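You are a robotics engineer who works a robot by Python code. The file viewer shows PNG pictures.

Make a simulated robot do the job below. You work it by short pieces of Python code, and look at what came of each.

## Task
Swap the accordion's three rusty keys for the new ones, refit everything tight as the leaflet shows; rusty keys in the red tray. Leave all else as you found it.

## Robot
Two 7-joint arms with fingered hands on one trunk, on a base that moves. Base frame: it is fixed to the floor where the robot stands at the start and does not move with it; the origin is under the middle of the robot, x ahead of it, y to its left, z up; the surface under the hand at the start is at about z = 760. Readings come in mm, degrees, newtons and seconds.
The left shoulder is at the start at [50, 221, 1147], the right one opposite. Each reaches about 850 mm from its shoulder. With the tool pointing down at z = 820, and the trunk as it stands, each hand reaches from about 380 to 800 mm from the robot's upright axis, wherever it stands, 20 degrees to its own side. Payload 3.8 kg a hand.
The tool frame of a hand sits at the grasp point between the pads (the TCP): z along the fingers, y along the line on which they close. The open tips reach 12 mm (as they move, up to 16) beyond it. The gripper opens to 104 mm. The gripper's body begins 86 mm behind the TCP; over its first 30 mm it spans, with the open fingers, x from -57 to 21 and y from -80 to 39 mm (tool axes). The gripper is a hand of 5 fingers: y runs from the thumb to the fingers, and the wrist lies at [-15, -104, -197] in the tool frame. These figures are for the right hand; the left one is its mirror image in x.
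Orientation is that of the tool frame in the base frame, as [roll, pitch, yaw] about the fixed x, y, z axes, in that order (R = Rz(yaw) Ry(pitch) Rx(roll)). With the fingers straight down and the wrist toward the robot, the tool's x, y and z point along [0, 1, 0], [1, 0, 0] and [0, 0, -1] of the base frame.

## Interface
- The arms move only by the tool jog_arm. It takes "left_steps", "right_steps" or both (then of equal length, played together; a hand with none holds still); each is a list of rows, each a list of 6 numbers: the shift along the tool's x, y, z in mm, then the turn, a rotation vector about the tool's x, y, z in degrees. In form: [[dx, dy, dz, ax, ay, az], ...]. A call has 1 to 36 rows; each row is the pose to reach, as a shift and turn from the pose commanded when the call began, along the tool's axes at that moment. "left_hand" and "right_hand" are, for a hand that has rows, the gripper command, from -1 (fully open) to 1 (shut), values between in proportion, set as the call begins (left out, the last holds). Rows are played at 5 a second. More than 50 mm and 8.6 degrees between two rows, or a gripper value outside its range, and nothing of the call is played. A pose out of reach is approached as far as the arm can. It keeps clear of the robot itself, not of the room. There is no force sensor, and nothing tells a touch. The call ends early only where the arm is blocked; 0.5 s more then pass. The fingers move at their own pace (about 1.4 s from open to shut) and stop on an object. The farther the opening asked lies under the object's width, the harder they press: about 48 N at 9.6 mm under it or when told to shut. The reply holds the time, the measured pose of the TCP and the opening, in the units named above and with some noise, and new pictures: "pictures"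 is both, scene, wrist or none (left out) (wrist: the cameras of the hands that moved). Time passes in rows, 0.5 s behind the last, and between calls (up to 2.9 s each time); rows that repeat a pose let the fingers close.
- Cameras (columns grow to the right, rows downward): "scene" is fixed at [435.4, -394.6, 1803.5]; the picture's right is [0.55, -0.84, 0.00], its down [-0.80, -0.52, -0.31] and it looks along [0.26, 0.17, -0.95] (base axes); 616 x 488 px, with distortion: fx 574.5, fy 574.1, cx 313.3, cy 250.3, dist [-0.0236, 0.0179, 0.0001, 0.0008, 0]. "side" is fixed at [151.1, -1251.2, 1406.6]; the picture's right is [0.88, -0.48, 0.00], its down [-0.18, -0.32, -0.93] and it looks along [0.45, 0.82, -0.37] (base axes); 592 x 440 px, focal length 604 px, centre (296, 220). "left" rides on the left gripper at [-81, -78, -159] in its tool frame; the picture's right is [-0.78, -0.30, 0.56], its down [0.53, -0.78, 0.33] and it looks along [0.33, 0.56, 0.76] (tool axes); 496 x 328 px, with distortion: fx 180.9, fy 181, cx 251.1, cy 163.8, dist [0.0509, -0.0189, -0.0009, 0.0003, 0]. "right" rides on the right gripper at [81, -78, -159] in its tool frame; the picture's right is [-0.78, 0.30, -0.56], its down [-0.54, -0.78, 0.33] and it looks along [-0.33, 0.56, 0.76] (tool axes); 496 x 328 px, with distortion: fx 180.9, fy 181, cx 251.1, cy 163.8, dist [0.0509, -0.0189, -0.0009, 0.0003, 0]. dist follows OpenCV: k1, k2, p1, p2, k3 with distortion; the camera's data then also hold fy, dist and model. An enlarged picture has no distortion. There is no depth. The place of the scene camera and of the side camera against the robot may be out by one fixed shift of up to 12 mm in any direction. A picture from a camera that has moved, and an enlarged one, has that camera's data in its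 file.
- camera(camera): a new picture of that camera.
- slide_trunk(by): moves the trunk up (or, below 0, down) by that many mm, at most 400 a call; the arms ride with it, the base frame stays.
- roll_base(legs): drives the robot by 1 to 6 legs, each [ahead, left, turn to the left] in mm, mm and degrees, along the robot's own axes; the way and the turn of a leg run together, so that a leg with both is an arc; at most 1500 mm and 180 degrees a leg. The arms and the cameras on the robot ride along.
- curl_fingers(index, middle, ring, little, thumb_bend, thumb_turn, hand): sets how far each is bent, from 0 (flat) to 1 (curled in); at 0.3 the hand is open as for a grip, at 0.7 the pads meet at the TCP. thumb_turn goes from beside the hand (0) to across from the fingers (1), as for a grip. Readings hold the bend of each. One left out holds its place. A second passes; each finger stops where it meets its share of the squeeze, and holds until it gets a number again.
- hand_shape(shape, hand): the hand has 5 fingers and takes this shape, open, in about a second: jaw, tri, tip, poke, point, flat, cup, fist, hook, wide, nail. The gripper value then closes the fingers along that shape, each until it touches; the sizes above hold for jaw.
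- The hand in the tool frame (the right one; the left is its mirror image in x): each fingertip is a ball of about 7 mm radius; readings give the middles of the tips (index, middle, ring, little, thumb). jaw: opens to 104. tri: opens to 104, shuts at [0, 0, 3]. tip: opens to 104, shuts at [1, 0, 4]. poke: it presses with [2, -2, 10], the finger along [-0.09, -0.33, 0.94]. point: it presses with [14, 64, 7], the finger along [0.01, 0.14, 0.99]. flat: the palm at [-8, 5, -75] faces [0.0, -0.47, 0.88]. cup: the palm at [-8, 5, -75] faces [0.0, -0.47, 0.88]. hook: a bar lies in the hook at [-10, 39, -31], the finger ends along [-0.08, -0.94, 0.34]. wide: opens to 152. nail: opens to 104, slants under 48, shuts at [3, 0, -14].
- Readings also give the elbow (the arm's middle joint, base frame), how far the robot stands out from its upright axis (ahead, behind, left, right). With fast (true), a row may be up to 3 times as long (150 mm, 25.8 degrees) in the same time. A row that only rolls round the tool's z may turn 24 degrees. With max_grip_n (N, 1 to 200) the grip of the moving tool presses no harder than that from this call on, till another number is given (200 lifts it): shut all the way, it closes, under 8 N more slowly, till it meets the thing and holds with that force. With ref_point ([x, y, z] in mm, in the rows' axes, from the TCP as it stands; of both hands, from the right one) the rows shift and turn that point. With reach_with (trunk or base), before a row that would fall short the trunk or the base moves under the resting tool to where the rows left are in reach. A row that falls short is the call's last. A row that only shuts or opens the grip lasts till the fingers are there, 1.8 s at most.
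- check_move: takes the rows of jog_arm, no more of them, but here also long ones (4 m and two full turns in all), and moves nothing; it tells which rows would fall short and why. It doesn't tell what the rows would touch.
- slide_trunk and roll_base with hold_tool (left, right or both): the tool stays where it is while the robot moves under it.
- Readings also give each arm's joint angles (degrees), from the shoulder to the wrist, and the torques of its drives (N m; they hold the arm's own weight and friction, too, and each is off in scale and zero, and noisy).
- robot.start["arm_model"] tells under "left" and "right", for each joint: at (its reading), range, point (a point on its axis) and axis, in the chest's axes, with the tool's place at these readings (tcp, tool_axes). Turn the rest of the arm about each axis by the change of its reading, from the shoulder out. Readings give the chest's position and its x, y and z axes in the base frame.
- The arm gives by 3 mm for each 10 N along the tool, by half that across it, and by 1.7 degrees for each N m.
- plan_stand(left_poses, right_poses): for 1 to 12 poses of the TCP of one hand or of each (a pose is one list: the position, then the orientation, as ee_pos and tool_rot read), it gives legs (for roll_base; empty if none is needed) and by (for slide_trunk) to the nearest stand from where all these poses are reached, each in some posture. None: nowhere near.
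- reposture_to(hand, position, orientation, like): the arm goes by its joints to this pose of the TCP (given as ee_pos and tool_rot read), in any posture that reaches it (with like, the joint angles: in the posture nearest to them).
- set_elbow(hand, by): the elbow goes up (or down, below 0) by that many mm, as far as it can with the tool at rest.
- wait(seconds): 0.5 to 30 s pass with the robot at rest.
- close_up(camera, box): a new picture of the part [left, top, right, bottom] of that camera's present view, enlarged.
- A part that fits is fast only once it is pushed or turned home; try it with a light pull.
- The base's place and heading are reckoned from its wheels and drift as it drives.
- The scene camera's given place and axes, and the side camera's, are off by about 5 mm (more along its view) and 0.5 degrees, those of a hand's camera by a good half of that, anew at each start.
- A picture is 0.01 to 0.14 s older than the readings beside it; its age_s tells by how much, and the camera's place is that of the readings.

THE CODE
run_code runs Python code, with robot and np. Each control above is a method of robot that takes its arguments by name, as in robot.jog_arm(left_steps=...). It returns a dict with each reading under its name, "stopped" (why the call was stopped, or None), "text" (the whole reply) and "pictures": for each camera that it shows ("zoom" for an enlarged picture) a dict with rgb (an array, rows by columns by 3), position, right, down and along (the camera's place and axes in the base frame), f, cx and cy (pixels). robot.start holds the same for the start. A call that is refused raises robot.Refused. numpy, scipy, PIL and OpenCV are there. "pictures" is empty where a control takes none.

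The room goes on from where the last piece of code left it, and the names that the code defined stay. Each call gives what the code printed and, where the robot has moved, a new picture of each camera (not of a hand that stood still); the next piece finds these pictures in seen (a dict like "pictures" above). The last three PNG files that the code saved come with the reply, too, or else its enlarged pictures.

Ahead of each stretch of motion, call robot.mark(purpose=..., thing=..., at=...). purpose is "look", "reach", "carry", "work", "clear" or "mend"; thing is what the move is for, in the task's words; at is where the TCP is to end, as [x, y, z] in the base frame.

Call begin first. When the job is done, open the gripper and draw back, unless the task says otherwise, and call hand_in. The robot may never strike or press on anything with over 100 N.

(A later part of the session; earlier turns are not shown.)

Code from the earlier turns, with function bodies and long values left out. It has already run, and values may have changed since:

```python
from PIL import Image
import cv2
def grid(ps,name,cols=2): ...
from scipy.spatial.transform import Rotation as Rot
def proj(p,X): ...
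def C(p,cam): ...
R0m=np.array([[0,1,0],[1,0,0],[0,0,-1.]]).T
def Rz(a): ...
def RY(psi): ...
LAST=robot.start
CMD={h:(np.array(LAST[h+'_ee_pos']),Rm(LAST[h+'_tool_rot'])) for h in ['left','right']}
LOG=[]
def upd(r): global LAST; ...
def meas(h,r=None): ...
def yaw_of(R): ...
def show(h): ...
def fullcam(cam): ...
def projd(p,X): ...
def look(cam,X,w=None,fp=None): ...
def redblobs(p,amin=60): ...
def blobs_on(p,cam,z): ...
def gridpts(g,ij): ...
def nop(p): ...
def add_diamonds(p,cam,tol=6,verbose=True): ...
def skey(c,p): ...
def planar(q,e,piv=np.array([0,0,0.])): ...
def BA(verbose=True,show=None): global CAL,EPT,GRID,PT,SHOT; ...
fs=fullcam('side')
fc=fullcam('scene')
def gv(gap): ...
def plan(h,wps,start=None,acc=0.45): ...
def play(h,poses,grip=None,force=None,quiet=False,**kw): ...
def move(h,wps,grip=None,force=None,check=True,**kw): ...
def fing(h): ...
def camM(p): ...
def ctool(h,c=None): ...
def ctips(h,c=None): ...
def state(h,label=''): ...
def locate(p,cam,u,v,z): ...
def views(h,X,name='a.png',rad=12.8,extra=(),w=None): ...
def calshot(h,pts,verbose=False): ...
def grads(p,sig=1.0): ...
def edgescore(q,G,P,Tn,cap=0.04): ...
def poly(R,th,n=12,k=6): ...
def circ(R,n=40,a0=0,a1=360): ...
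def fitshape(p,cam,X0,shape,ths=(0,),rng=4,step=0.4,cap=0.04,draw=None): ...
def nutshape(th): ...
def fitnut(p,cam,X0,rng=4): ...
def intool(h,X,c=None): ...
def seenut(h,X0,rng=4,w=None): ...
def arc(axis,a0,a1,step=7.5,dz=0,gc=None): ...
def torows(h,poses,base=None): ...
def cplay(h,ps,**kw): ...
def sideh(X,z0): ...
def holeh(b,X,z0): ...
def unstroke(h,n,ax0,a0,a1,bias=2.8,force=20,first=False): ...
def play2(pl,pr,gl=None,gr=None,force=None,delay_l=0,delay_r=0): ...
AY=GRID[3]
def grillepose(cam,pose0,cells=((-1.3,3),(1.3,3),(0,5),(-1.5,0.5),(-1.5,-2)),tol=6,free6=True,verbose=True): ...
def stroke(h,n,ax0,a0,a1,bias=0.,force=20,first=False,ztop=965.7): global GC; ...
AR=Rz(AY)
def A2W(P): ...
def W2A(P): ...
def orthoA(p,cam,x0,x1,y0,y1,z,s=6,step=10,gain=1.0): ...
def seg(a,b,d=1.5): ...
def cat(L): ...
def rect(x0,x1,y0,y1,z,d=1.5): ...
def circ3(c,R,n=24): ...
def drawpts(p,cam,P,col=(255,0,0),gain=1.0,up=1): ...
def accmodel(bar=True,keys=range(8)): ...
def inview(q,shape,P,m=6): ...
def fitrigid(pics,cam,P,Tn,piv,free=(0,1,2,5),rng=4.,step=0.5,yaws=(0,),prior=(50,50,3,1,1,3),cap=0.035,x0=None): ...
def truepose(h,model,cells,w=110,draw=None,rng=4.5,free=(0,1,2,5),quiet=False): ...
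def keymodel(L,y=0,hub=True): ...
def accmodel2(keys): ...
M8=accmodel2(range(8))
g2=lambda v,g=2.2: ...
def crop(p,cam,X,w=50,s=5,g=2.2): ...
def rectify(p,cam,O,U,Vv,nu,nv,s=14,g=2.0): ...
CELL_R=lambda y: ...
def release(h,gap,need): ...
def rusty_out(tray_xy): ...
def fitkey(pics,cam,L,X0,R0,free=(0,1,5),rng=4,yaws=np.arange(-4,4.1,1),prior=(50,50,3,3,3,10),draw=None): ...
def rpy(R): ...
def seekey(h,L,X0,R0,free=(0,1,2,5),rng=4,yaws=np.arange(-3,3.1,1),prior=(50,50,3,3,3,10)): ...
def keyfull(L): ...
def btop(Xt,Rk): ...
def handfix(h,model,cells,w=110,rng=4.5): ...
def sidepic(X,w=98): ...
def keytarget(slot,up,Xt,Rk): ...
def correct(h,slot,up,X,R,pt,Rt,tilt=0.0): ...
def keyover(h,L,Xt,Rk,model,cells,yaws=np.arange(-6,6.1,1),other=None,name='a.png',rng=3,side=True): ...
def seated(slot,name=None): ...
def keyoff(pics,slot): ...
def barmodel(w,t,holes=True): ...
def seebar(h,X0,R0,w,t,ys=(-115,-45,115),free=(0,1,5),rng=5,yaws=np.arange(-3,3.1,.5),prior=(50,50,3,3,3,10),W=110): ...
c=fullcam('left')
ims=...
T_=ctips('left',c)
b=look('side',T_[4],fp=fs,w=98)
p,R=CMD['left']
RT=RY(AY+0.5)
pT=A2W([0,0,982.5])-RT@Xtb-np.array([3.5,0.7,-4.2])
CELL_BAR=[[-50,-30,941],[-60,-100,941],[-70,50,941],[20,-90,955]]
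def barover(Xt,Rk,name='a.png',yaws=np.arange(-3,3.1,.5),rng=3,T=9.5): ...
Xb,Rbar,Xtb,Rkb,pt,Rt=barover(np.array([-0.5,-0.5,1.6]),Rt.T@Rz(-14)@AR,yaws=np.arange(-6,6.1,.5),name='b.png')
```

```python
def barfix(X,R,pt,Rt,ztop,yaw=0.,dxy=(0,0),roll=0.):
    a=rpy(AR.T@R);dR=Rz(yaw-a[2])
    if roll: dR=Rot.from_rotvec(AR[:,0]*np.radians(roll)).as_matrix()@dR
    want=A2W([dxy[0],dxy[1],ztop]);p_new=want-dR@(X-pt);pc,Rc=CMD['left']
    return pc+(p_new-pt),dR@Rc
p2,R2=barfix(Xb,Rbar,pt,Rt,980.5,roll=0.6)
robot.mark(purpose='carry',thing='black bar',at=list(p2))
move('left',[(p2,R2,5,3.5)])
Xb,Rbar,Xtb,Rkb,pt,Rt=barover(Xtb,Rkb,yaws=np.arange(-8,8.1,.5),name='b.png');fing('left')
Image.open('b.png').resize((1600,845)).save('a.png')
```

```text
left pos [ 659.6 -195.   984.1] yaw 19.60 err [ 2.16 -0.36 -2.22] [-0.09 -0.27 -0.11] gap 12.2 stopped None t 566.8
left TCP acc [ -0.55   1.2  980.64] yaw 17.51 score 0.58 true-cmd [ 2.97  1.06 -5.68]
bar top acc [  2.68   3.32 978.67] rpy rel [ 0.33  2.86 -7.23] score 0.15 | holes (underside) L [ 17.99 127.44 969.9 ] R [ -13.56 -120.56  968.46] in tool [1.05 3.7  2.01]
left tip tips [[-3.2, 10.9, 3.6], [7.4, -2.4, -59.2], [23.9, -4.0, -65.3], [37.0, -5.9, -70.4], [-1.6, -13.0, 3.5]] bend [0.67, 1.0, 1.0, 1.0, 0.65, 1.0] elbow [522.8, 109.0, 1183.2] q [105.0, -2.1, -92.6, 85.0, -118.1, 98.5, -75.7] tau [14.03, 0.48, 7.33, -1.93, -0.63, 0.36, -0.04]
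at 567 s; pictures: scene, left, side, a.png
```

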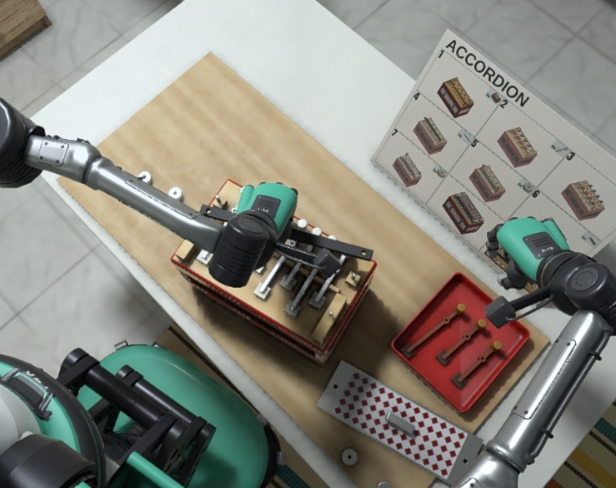

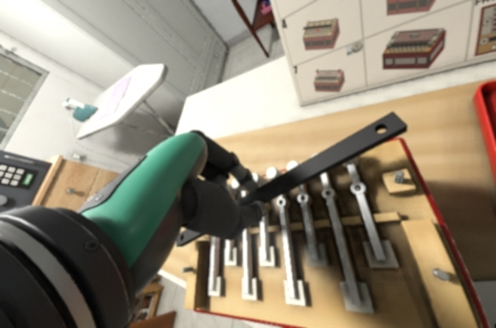

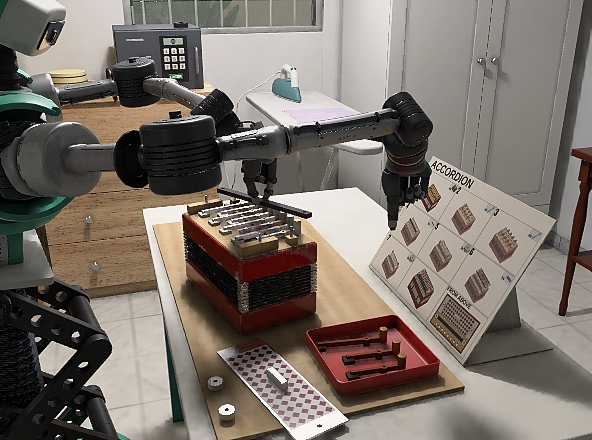

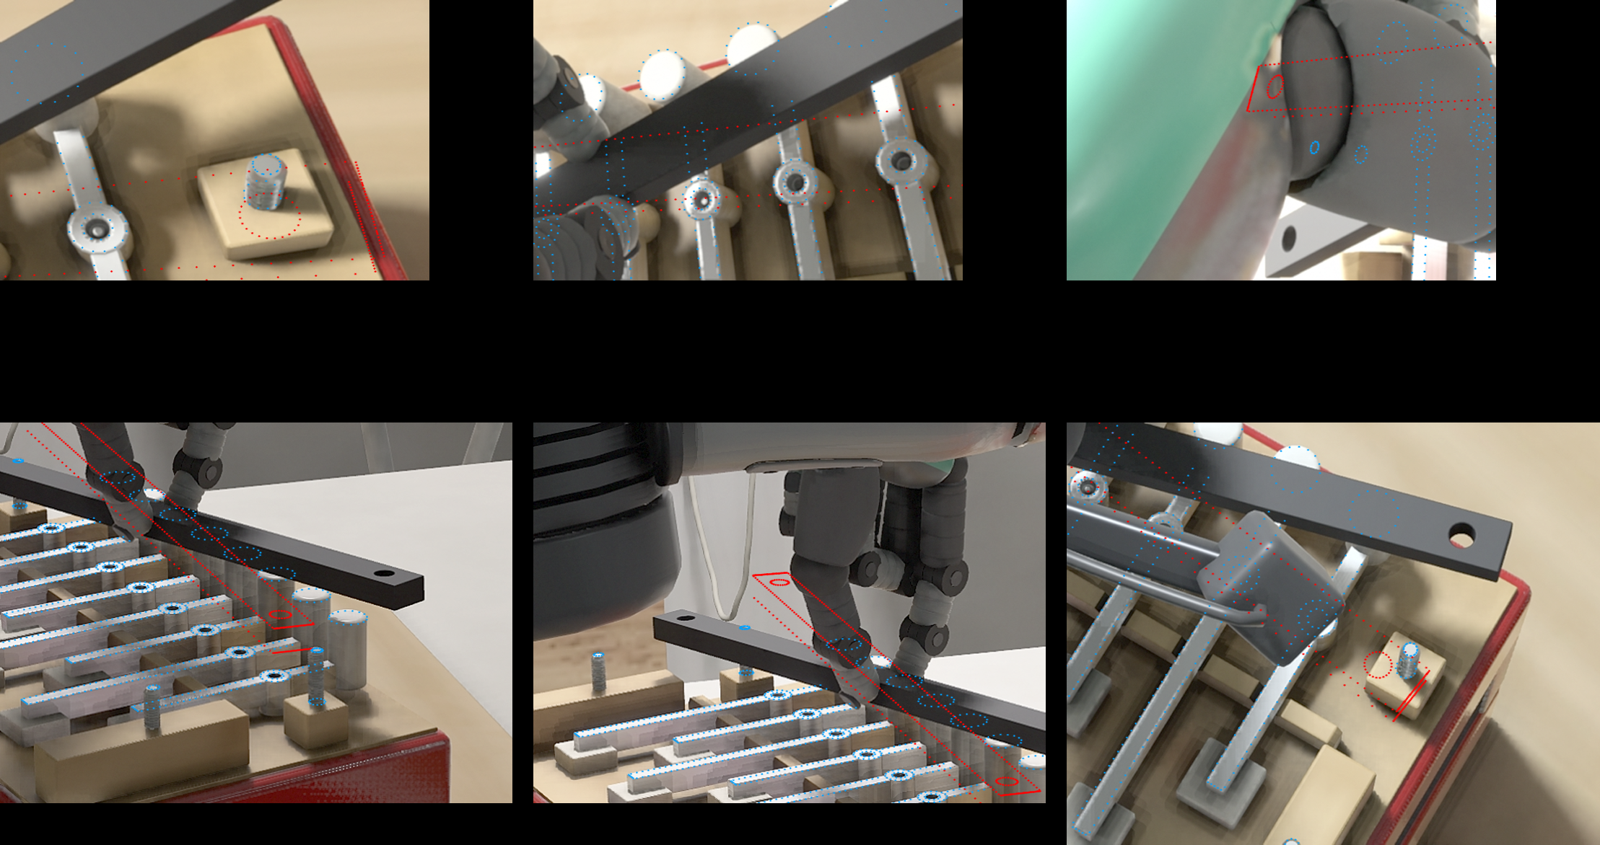

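```python
def quickbar(a0=None):
    c=fullcam('left');pt,Rt=ctool('left',c)
    g=c['rgb'];q=C(c,'left');best=[]
    P,Tn=barmodel(16,9.5);m=(P[:,2]==0)&(P[:,1]<-25);P=P[m];Tn=Tn[m];G=grads(c,0.8)
    X0=pt+Rt@[-0.7,-0.3,1.0];Rb0=Rt@R0m.T
    for a in np.arange(-30,30.1,.4):
        for r in np.arange(-4,4.1,1):
            R=Rb0@Rz(a)@Rot.from_euler('x',r,degrees=True).as_matrix()
            best.append((edgescore(q,G,(X0+P@R.T)[None],Tn@R.T,0.05)[0],a,r))
    s,a,r=max(best);print('t',LAST['clock'],'bar in hand: yaw %.1f roll %.1f score %.2f'%(a,r,s))
    return np.array([-0.7,-0.3,1.0]),R0m.T@Rz(a)@Rot.from_euler('x',r,degrees=True).as_matrix()
Xtb,Rkb=quickbar()
for k in range(2):
    upd(robot.wait(seconds=0.5));Xtb,Rkb=quickbar()
Xb,Rbar,Xtb,Rkb,pt,Rt=barover(Xtb,Rkb,yaws=np.arange(-2,2.1,.5),name='b.png');fing('left')
Image.open('b.png').resize((1600,845)).save('a.png')
```

```text
t 566.8 bar in hand: yaw -0.4 roll 4.0 score 0.62
t 567.3 bar in hand: yaw -0.4 roll 4.0 score 0.62
t 567.8 bar in hand: yaw -0.4 roll 4.0 score 0.62
left TCP acc [ -0.54   1.24 980.72] yaw 17.44 score 0.58 true-cmd [ 2.98  1.1  -5.6 ]
bar top acc [ -1.01   4.2  978.41] rpy rel [-2.13  1.98 14.15] score 0.41 | holes (underside) L [-31.93 124.86 964.28] R [  29.45 -117.31  973.56] in tool [2.95 0.42 2.33]
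left tip tips [[-3.2, 10.9, 3.6], [7.4, -2.4, -59.2], [23.9, -4.0, -65.3], [37.0, -5.9, -70.4], [-1.6, -13.0, 3.5]] bend [0.67, 1.0, 1.0, 1.0, 0.65, 1.0] elbow [522.8, 109.0, 1183.2] q [105.0, -2.1, -92.6, 85.0, -118.1, 98.5, -75.8] tau [14.31, 1.21, 7.65, -1.58, -0.6, 0.29, -0.09]
at 568 s; pictures: scene, side, a.png
```

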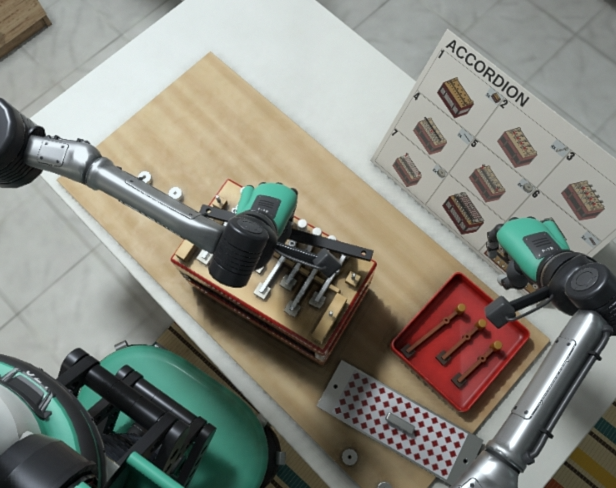

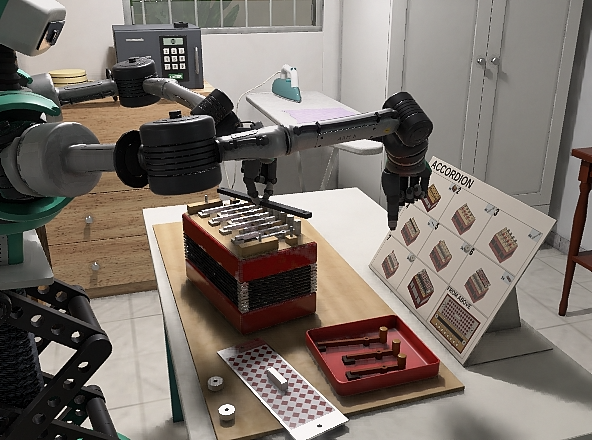

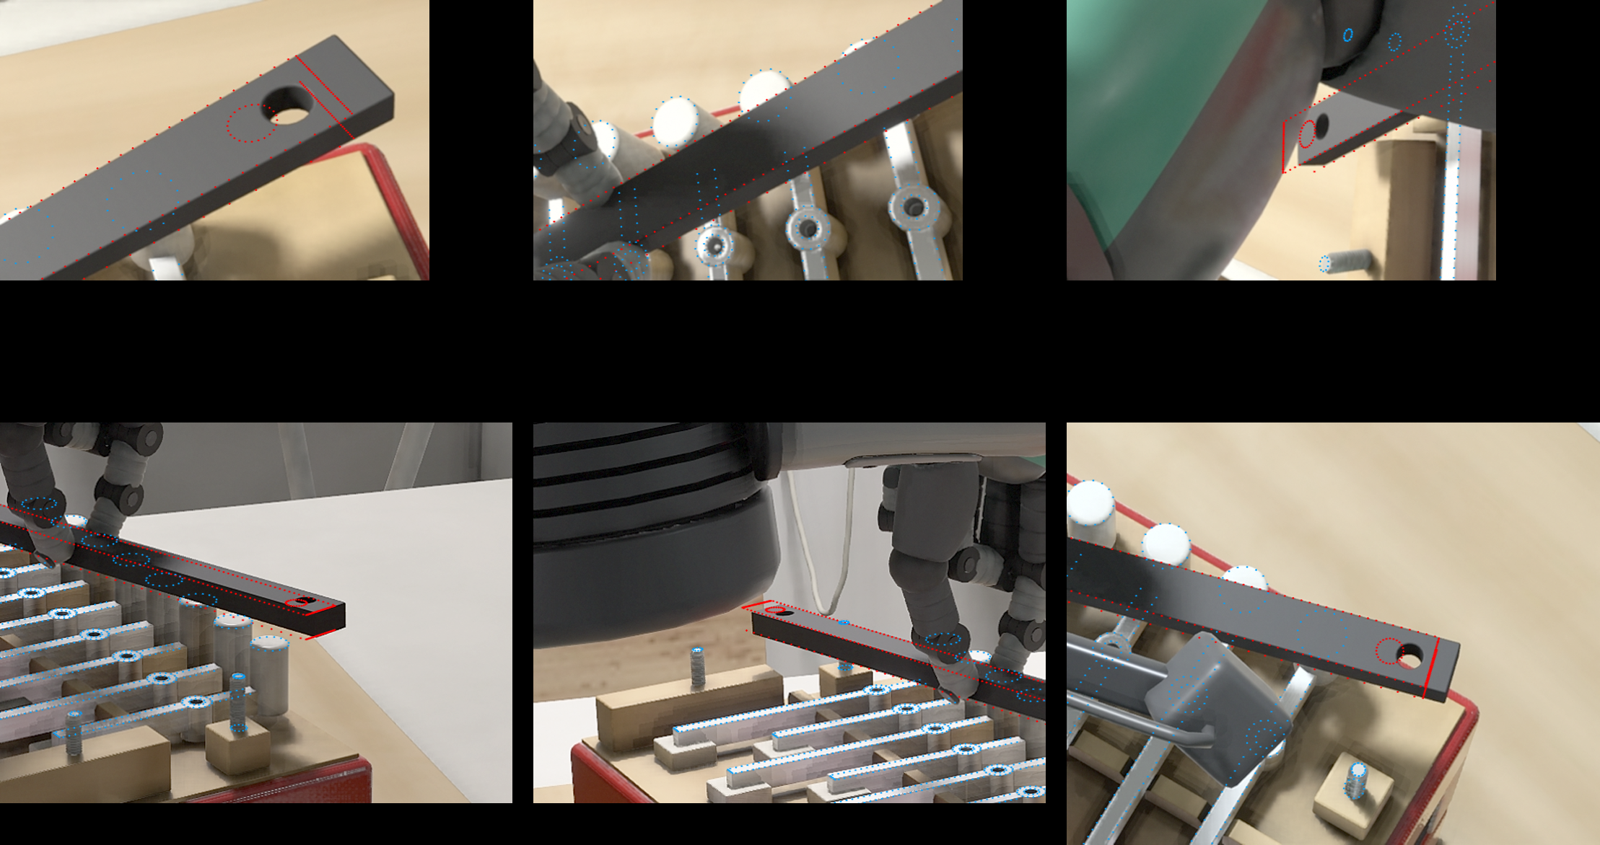

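```python
def barover(Xt,Rk,name='a.png',T=9.5,starts=((0,0),),rng=2,yaws=(0,),draw=True):
    pt,Rt,lf,pics=handfix('left',M8,CELL_BAR)
    X0=pt+Rt@Xt;R0=Rt@Rk
    ps=[lf(X0+R0@[0,y,0]) for y in(-118,-45,120)]
    sc=look('scene',X0+R0@[0,-110,0],fp=fc,w=102);sc['cam']='scene'
    ps=ps+[sidepic(X0+R0@[0,-105,-8]),sidepic(X0+R0@[0,105,-8]),sc]
    P2,T2=cat([barmodel(16,T),seg([-8,-137.5,-T],[8,-137.5,-T],.5)]);res=[]
    for dy,ro in starts:
        X=X0+R0@[0,dy,0];R=R0@Rot.from_euler('x',ro,degrees=True).as_matrix()
        x,s,fn,Rr=fitrigid(ps,'id',X+P2@R.T,T2@R.T,X.copy(),free=(0,1,2,3,4,5),prior=(50,50,5,8,10,20),rng=rng,yaws=yaws)
        res.append((s,X+x[:3],Rr@R))
    s,X,R=max(res,key=lambda r:r[0]);Pw=X+P2@R.T
    print('bar top acc',W2A(X),'rpy rel',rpy(AR.T@R),'score %.2f'%s,'| holes (underside) L',W2A(X+R@[0,125,-T]),'R',W2A(X+R@[0,-125,-T]),'in tool',Rt.T@(X-pt),rpy(R0m@Rt.T@R))
    Pm_=A2W(np.concatenate([circ3([0,y,z],r,12)[0] for y in(125,-125) for z,r in[(962.6,2),(942,3)]]));ims=[]
    for p in ps:
        im=drawpts(p,p['cam'],Pw,gain=1.6,up=1.0)
        for u in (proj(C(p,p['cam']),Pm_)+.5)*1.0-.5:
            if np.abs(u).max()<3000: cv2.circle(im,(int(u[0]*16),int(u[1]*16)),10,(0,160,255),-1,cv2.LINE_AA,4)
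        ims.append(im)
    grid(ims,name,3)
    return X,R,Rt.T@(X-pt),Rt.T@R,pt,Rt
Xb,Rbar,Xtb,Rkb,pt,Rt=barover(np.array([-2.,-0.3,1.]),Rkb,starts=[(0,0),(0,1),(0,-1),(-2,0)],yaws=(-1,-.5,0,.5,1))
```

```text
left TCP acc [ -0.55   1.23 980.74] yaw 17.44 score 0.58 true-cmd [ 2.96  1.1  -5.58]
bar top acc [  0.05  -1.61 979.55] rpy rel [-2.83  1.85 13.84] score 0.65 | holes (underside) L [-30.19 119.04 963.9 ] R [  29.92 -123.32  976.23] in tool [-2.9  -0.28  1.18] [-3.16  2.29 -3.62]
at 568 s; pictures: a.png
```

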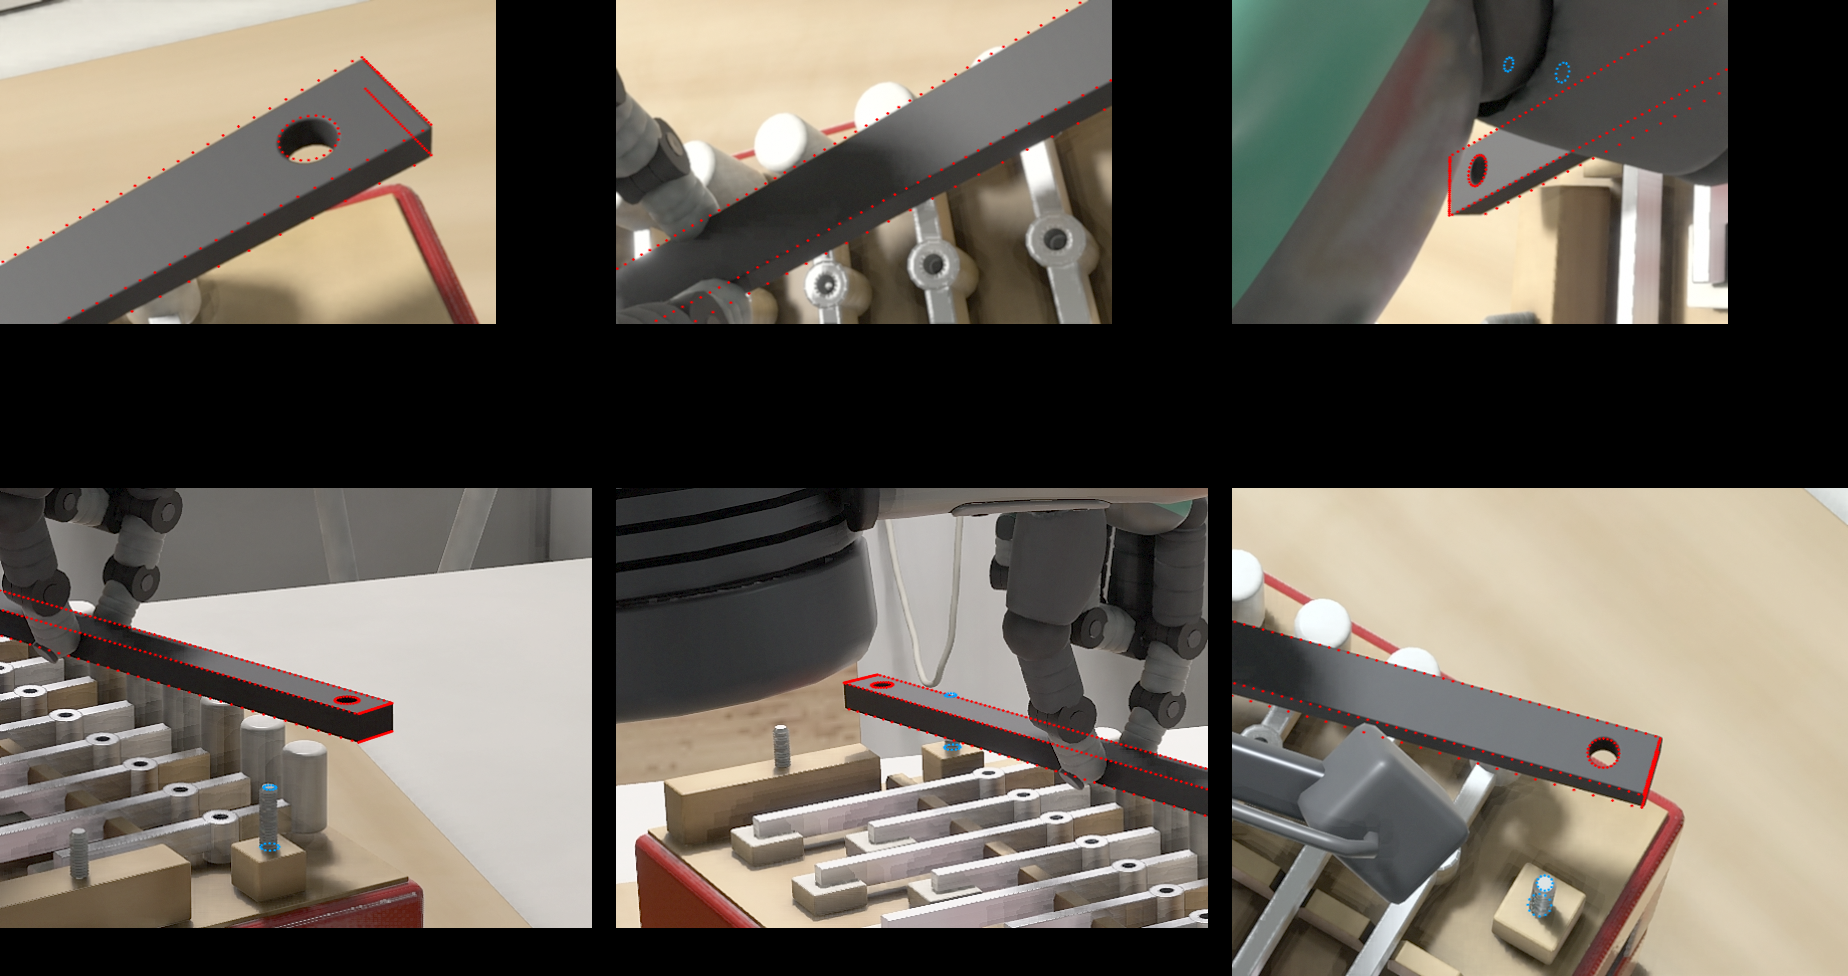

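```python
def smooth(h,p1,R1,n,lift=0.):
    p0,R0=CMD[h];rv=Rot.from_matrix(R1@R0.T).as_rotvec();t=np.arange(1,n+1)/n;s=(1-np.cos(np.pi*t))/2
    return [(p0+(p1-p0)*k+[0,0,lift*np.sin(np.pi*u)],Rot.from_rotvec(rv*k).as_matrix()@R0) for k,u in zip(s,t)]
p2,R2=barfix(Xb,Rbar,pt,Rt,978.5,roll=1.9)
robot.mark(purpose='carry',thing='black bar',at=list(p2))
cplay('left',smooth('left',p2,R2,11,lift=3.5))
Xq,Rq=quickbar();fing('left')
a=rpy(R0m@Rq)[2]-3.2
Xb,Rbar,Xtb,Rkb,pt,Rt=barover(Xtb,R0m.T@Rz(a)@Rot.from_euler('x',-3,degrees=True).as_matrix(),starts=[(0,0),(0,1.5),(0,-1.5),(2,0),(-2,0)],yaws=(-2,-1,0,1,2))
```

```text
left pos [ 660.1 -192.9  982.8] yaw 5.98 err [ 2.08  0.09 -2.57] [-0.26 -0.13  0.12] gap 12.2 stopped None t 570.2
t 570.2 bar in hand: yaw 5.2 roll 4.0 score 0.59
left tip tips [[-3.2, 10.9, 3.6], [7.4, -2.4, -59.2], [23.9, -4.0, -65.3], [37.0, -5.9, -70.4], [-3.7, -13.9, 2.7]] bend [0.67, 1.0, 1.0, 1.0, 0.65, 1.0] elbow [525.0, 128.0, 1187.6] q [105.6, 2.0, -93.1, 89.6, -118.8, 91.6, -87.1] tau [14.0, 1.1, 8.15, -1.55, -0.56, 0.1, -0.12]
left TCP acc [  0.18   3.06 979.98] yaw 3.88 score 0.58 true-cmd [ 3.04  1.3  -5.39]
bar top acc [ -0.06  -0.76 978.67] rpy rel [-1.63  1.42  5.63] score 0.67 | holes (underside) L [-12.62 123.29 965.63] R [  12.08 -125.39  972.72] in tool [-3.84 -0.5   1.17] [-3.71  1.81  1.69]
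at 570 s; pictures: scene, left, side, a.png
```

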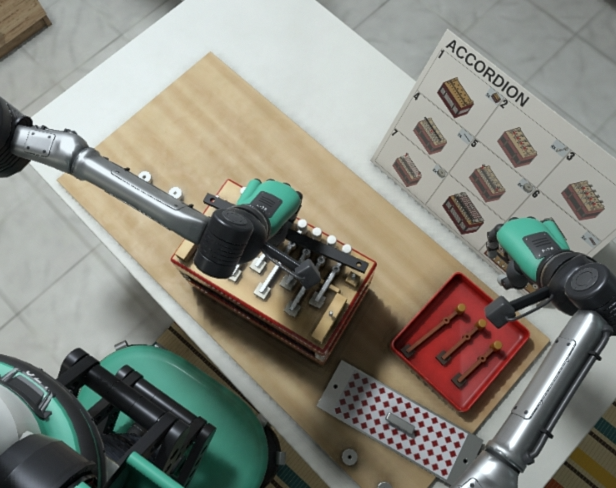

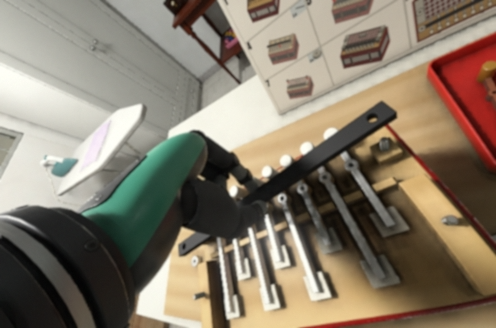

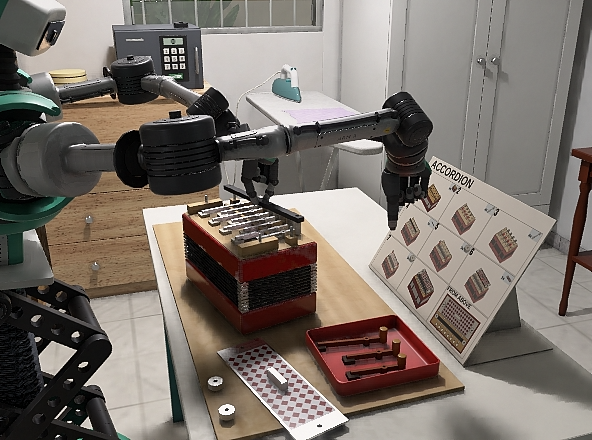

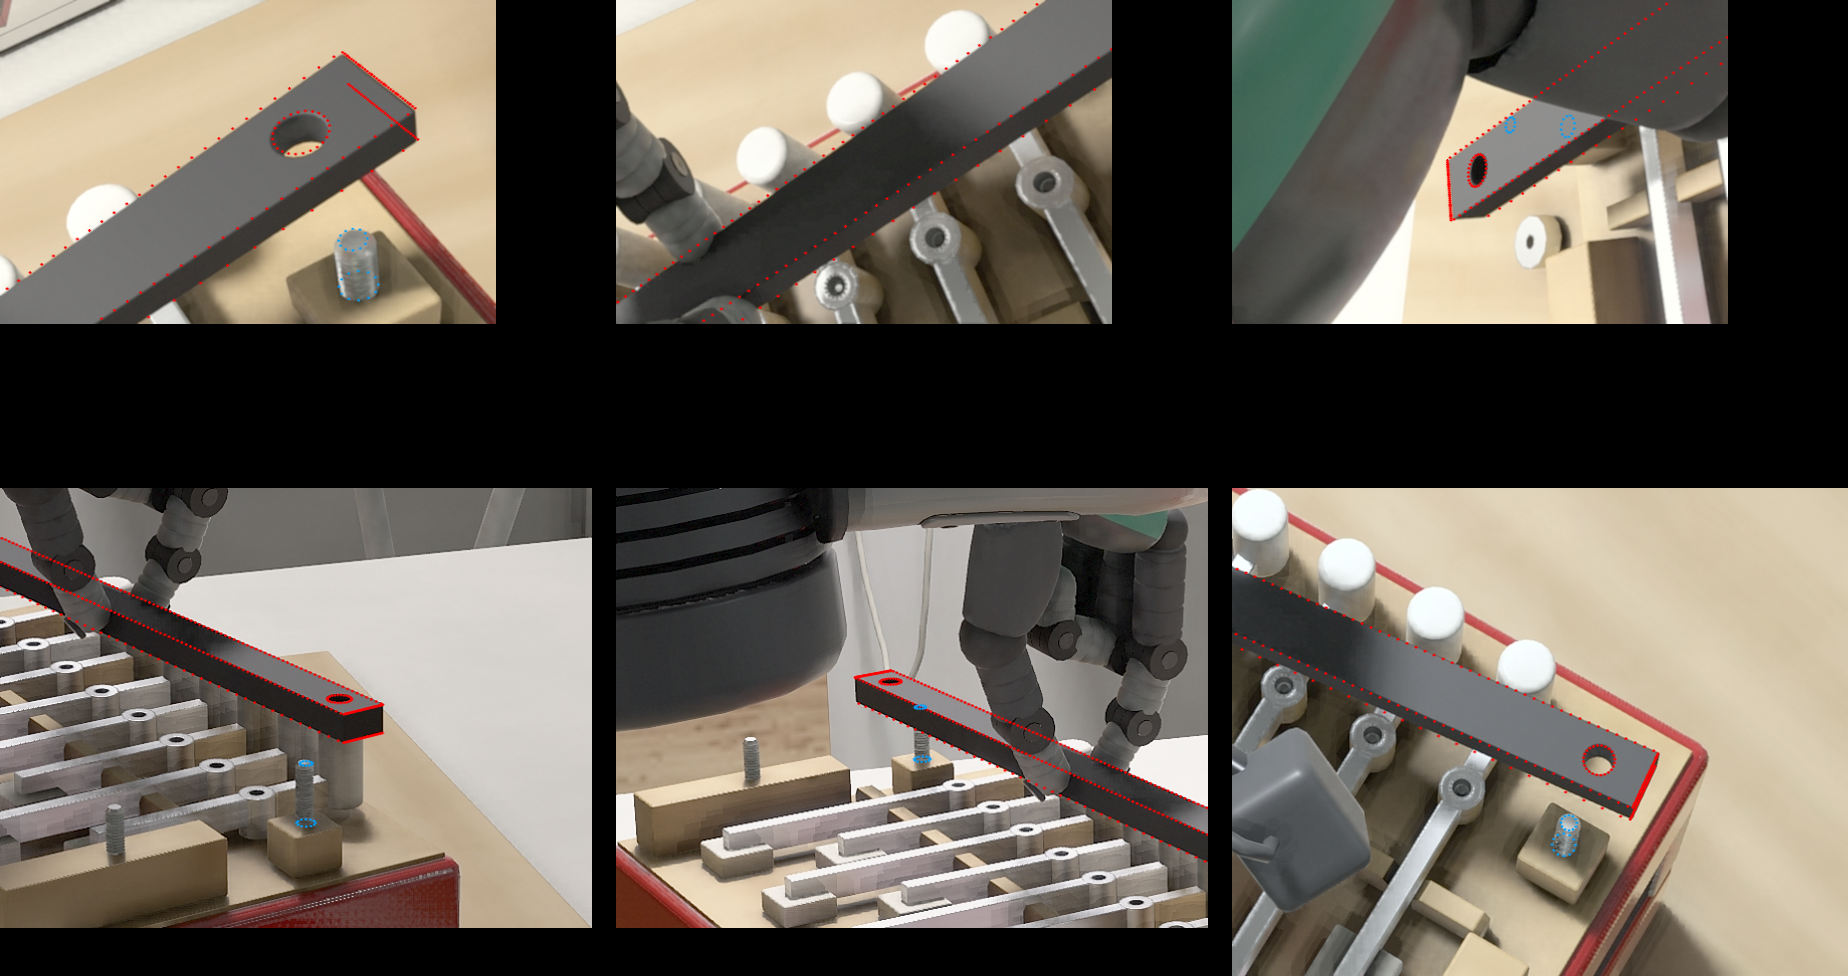

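```python
p2,R2=barfix(Xb,Rbar,pt,Rt,977.2,roll=0.7)
robot.mark(purpose='carry',thing='black bar',at=list(p2))
cplay('left',smooth('left',p2,R2,8,lift=1.0))
def remeasure():
    global Xb,Rbar,Xtb,Rkb,pt,Rt
    Xq,Rq=quickbar();a=rpy(R0m@Rq)[2]-3.4
    Xb,Rbar,Xtb,Rkb,pt,Rt=barover(Xtb,R0m.T@Rz(a-rpy(R0m@Rkb)[2])@R0m@Rkb,starts=[(0,0),(0,1.5),(0,-1.5),(2,0),(-2,0)],yaws=(-2,-1,0,1,2))
    print(LAST['left_fingertips'][0],LAST['left_fingertips'][4])
remeasure()
```

```text
left pos [ 659.9 -193.1  982.4] yaw 0.28 err [ 1.47 -0.83 -1.55] [ 0.13 -0.13  0.05] gap 10.8 stopped None t 572.0
t 572.0 bar in hand: yaw 8.4 roll -4.0 score 0.75
left TCP acc [  1.17   3.64 978.75] yaw -1.83 score 0.60 true-cmd [ 3.6  1.2 -5.2]
bar top acc [  1.52   1.67 977.09] rpy rel [0.95 1.6  8.25] score 0.66 | holes (underside) L [-16.63 125.48 969.67] R [  19.11 -121.92  965.53] in tool [-2.05  0.41  1.55] [-1.95  2.49  9.97]
[-1.4, 12.7, 3.9] [-4.2, -13.0, 3.0]
at 572 s; pictures: scene, left, side, a.png
```

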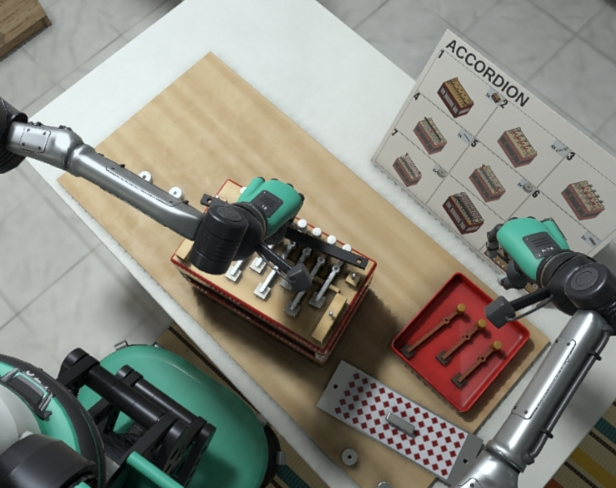

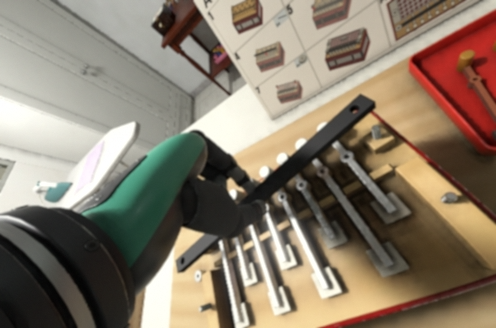

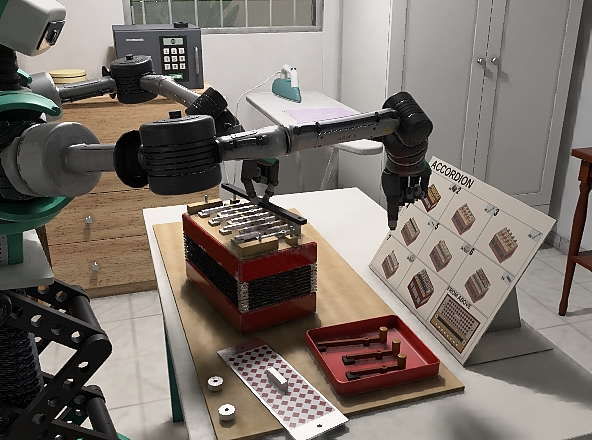

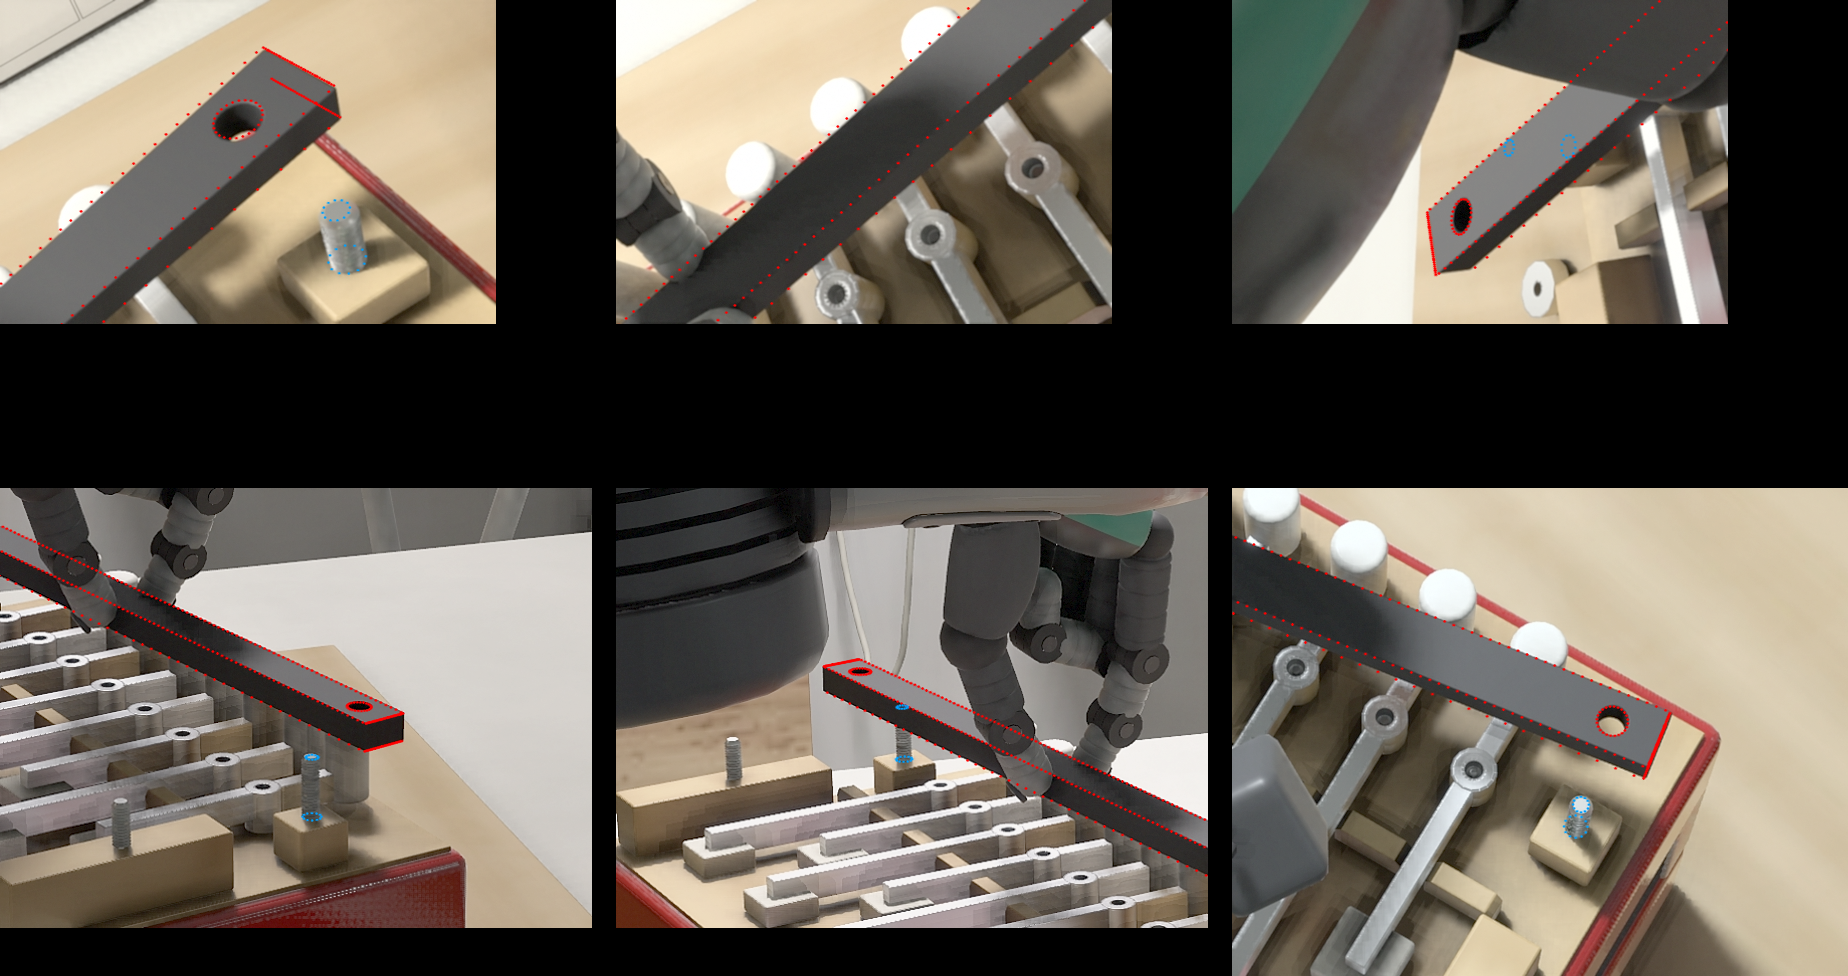

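```python
def holeto(sign,zu,roll=0.,yaw=0.,dxy=(0,0),T=9.5):
    """commanded pose that puts that hole's underside over its stud at height zu; turns are about that hole"""
    H=Xb+Rbar@[0,sign*125,-T];dR=Rz(yaw)@Rot.from_rotvec(Rbar[:,0]*np.radians(roll)).as_matrix()
    want=A2W([dxy[0],sign*125+dxy[1],zu]);p_new=want-dR@(H-pt);pc,Rc=CMD['left']
    return pc+(p_new-pt),dR@Rc
p2,R2=holeto(-1,965.0,roll=0.7)
robot.mark(purpose='carry',thing='black bar',at=list(p2))
cplay('left',smooth('left',p2,R2,8,lift=1.5))
remeasure()
```

```text
left pos [ 642.8 -196.7  982.5] yaw 0.48 err [ 3.27 -0.43 -2.47] [-0.36 -0.15  0.28] gap 11.8 stopped None t 573.8
t 573.8 bar in hand: yaw 4.8 roll 4.0 score 0.56
left TCP acc [-16.62  -0.47 979.84] yaw -1.96 score 0.54 true-cmd [ 4.88  0.38 -5.13]
bar top acc [-19.16  -5.93 978.83] rpy rel [ 2.27  1.73 -2.46] score 0.21 | holes (underside) L [-13.93 119.24 974.29] R [ -24.94 -130.32  964.38] in tool [-5.59 -2.36  0.66] [-1.22  1.98 -0.62]
[-3.3, 11.1, 3.5] [2.0, -13.0, 2.1]
at 574 s; pictures: scene, left, side, a.png
```

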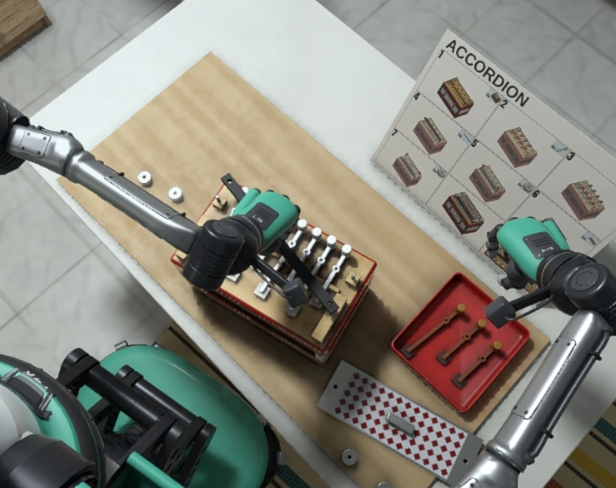

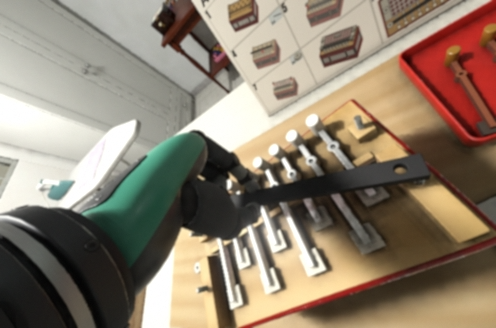

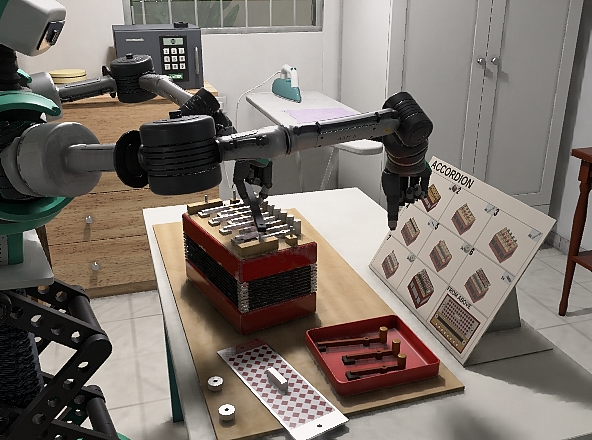

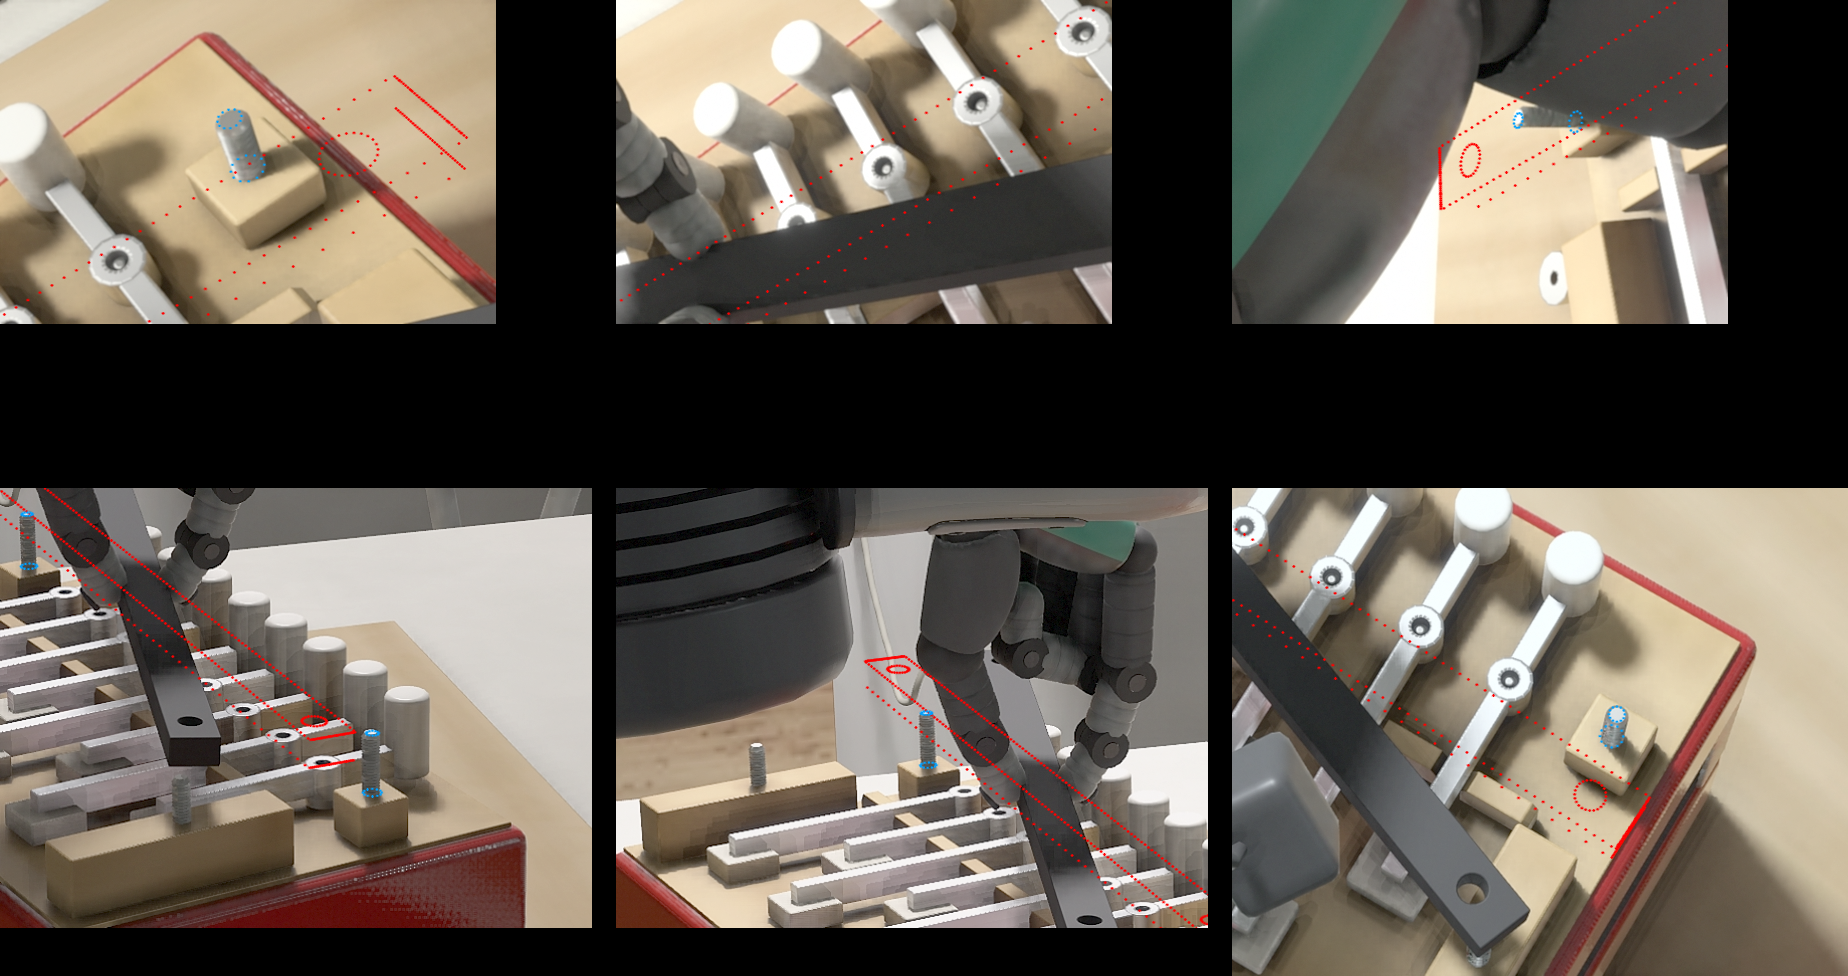

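```python
def quickbar():
    c=fullcam('left');pt,Rt=ctool('left',c)
    q=C(c,'left');g=c['rgb'].astype(float).mean(2);best=[]
    yy,xx=np.meshgrid(np.arange(-135,-30,3.),[-6,-3,0,3,6]);inn=np.c_[xx.ravel(),yy.ravel(),0*xx.ravel()]
    yy,xx=np.meshgrid(np.arange(-135,-30,3.),[10.5,12]);out=np.c_[xx.ravel(),yy.ravel(),0*xx.ravel()]
    from scipy.ndimage import map_coordinates
    X0=pt+Rt@[-2,-0.3,1.2];Rb0=Rt@R0m.T
    def val(P):
        u=np.array([projd(q,x) for x in P]);return map_coordinates(g,[u[:,1],u[:,0]],order=1,mode='nearest').mean()
    for a in np.arange(-30,30.1,.7):
        R=Rb0@Rz(a)@Rot.from_euler('x',-2,degrees=True).as_matrix();best.append((val(X0+out@R.T)-2*val(X0+inn@R.T),a))
    s,a=max(best);print('t',LAST['clock'],'bar in hand: yaw %.1f'%a);return a
def remeasure():
    global Xb,Rbar,Xtb,Rkb,pt,Rt
    a=quickbar()
    Xb,Rbar,Xtb,Rkb,pt,Rt=barover(np.array([-2,-.3,1.2]),R0m.T@Rz(a)@Rot.from_euler('xy',[-2,2],degrees=True).as_matrix(),starts=[(0,0),(0,1.5),(0,-1.5),(2,0),(-2,0),(2,1.5),(-2,-1.5)],yaws=(-2,-1,0,1,2))
    print(LAST['left_fingertips'][0],LAST['left_fingertips'][4],LAST['left_finger_gap'])
remeasure()
p,R=CMD['left'];p2=p+AR@[16,1.5,1.5];R2=Rz(3)@Rot.from_rotvec(AR[:,0]*np.radians(-1.0)).as_matrix()@R
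robot.mark(purpose='mend',thing='black bar',at=list(p2))
cplay('left',smooth('left',p2,R2,9,lift=3),force=6)
remeasure()
```

```text
t 573.8 bar in hand: yaw -18.1
left TCP acc [-16.62  -0.48 979.83] yaw -1.97 score 0.54 true-cmd [ 4.89  0.38 -5.13]
bar top acc [-16.59  -1.03 978.6 ] rpy rel [  0.93   4.71 -20.83] score 0.42 | holes (underside) L [ 27.35 116.14 971.16] R [ -61.87 -117.36  967.1 ] in tool [-0.63  0.04  1.2 ] [ -2.46   3.84 -19.13]
[-3.3, 11.1, 3.5] [2.0, -13.0, 2.1] 11.8
left pos [ 659.9 -193.6  983.6] yaw 3.28 err [ 4.44  0.54 -2.87] [-0.05 -0.22  0.07] gap 11.1 stopped None t 575.8
t 575.8 bar in hand: yaw 4.3
left TCP acc [ -1.71   1.8  981.6 ] yaw 0.96 score 0.60 true-cmd [ 3.76  1.11 -4.86]
bar top acc [ -1.39   0.89 979.66] rpy rel [0.78 1.22 5.36] score 0.66 | holes (underside) L [-13.24 125.45 971.86] R [  10.02 -123.44  968.47] in tool [-1.01  0.29  1.9 ] [-1.94  1.86  4.31]
[-1.5, 14.0, 4.0] [-1.2, -13.3, 2.8] 11.1
at 576 s; pictures: scene, left, side, a.png
```

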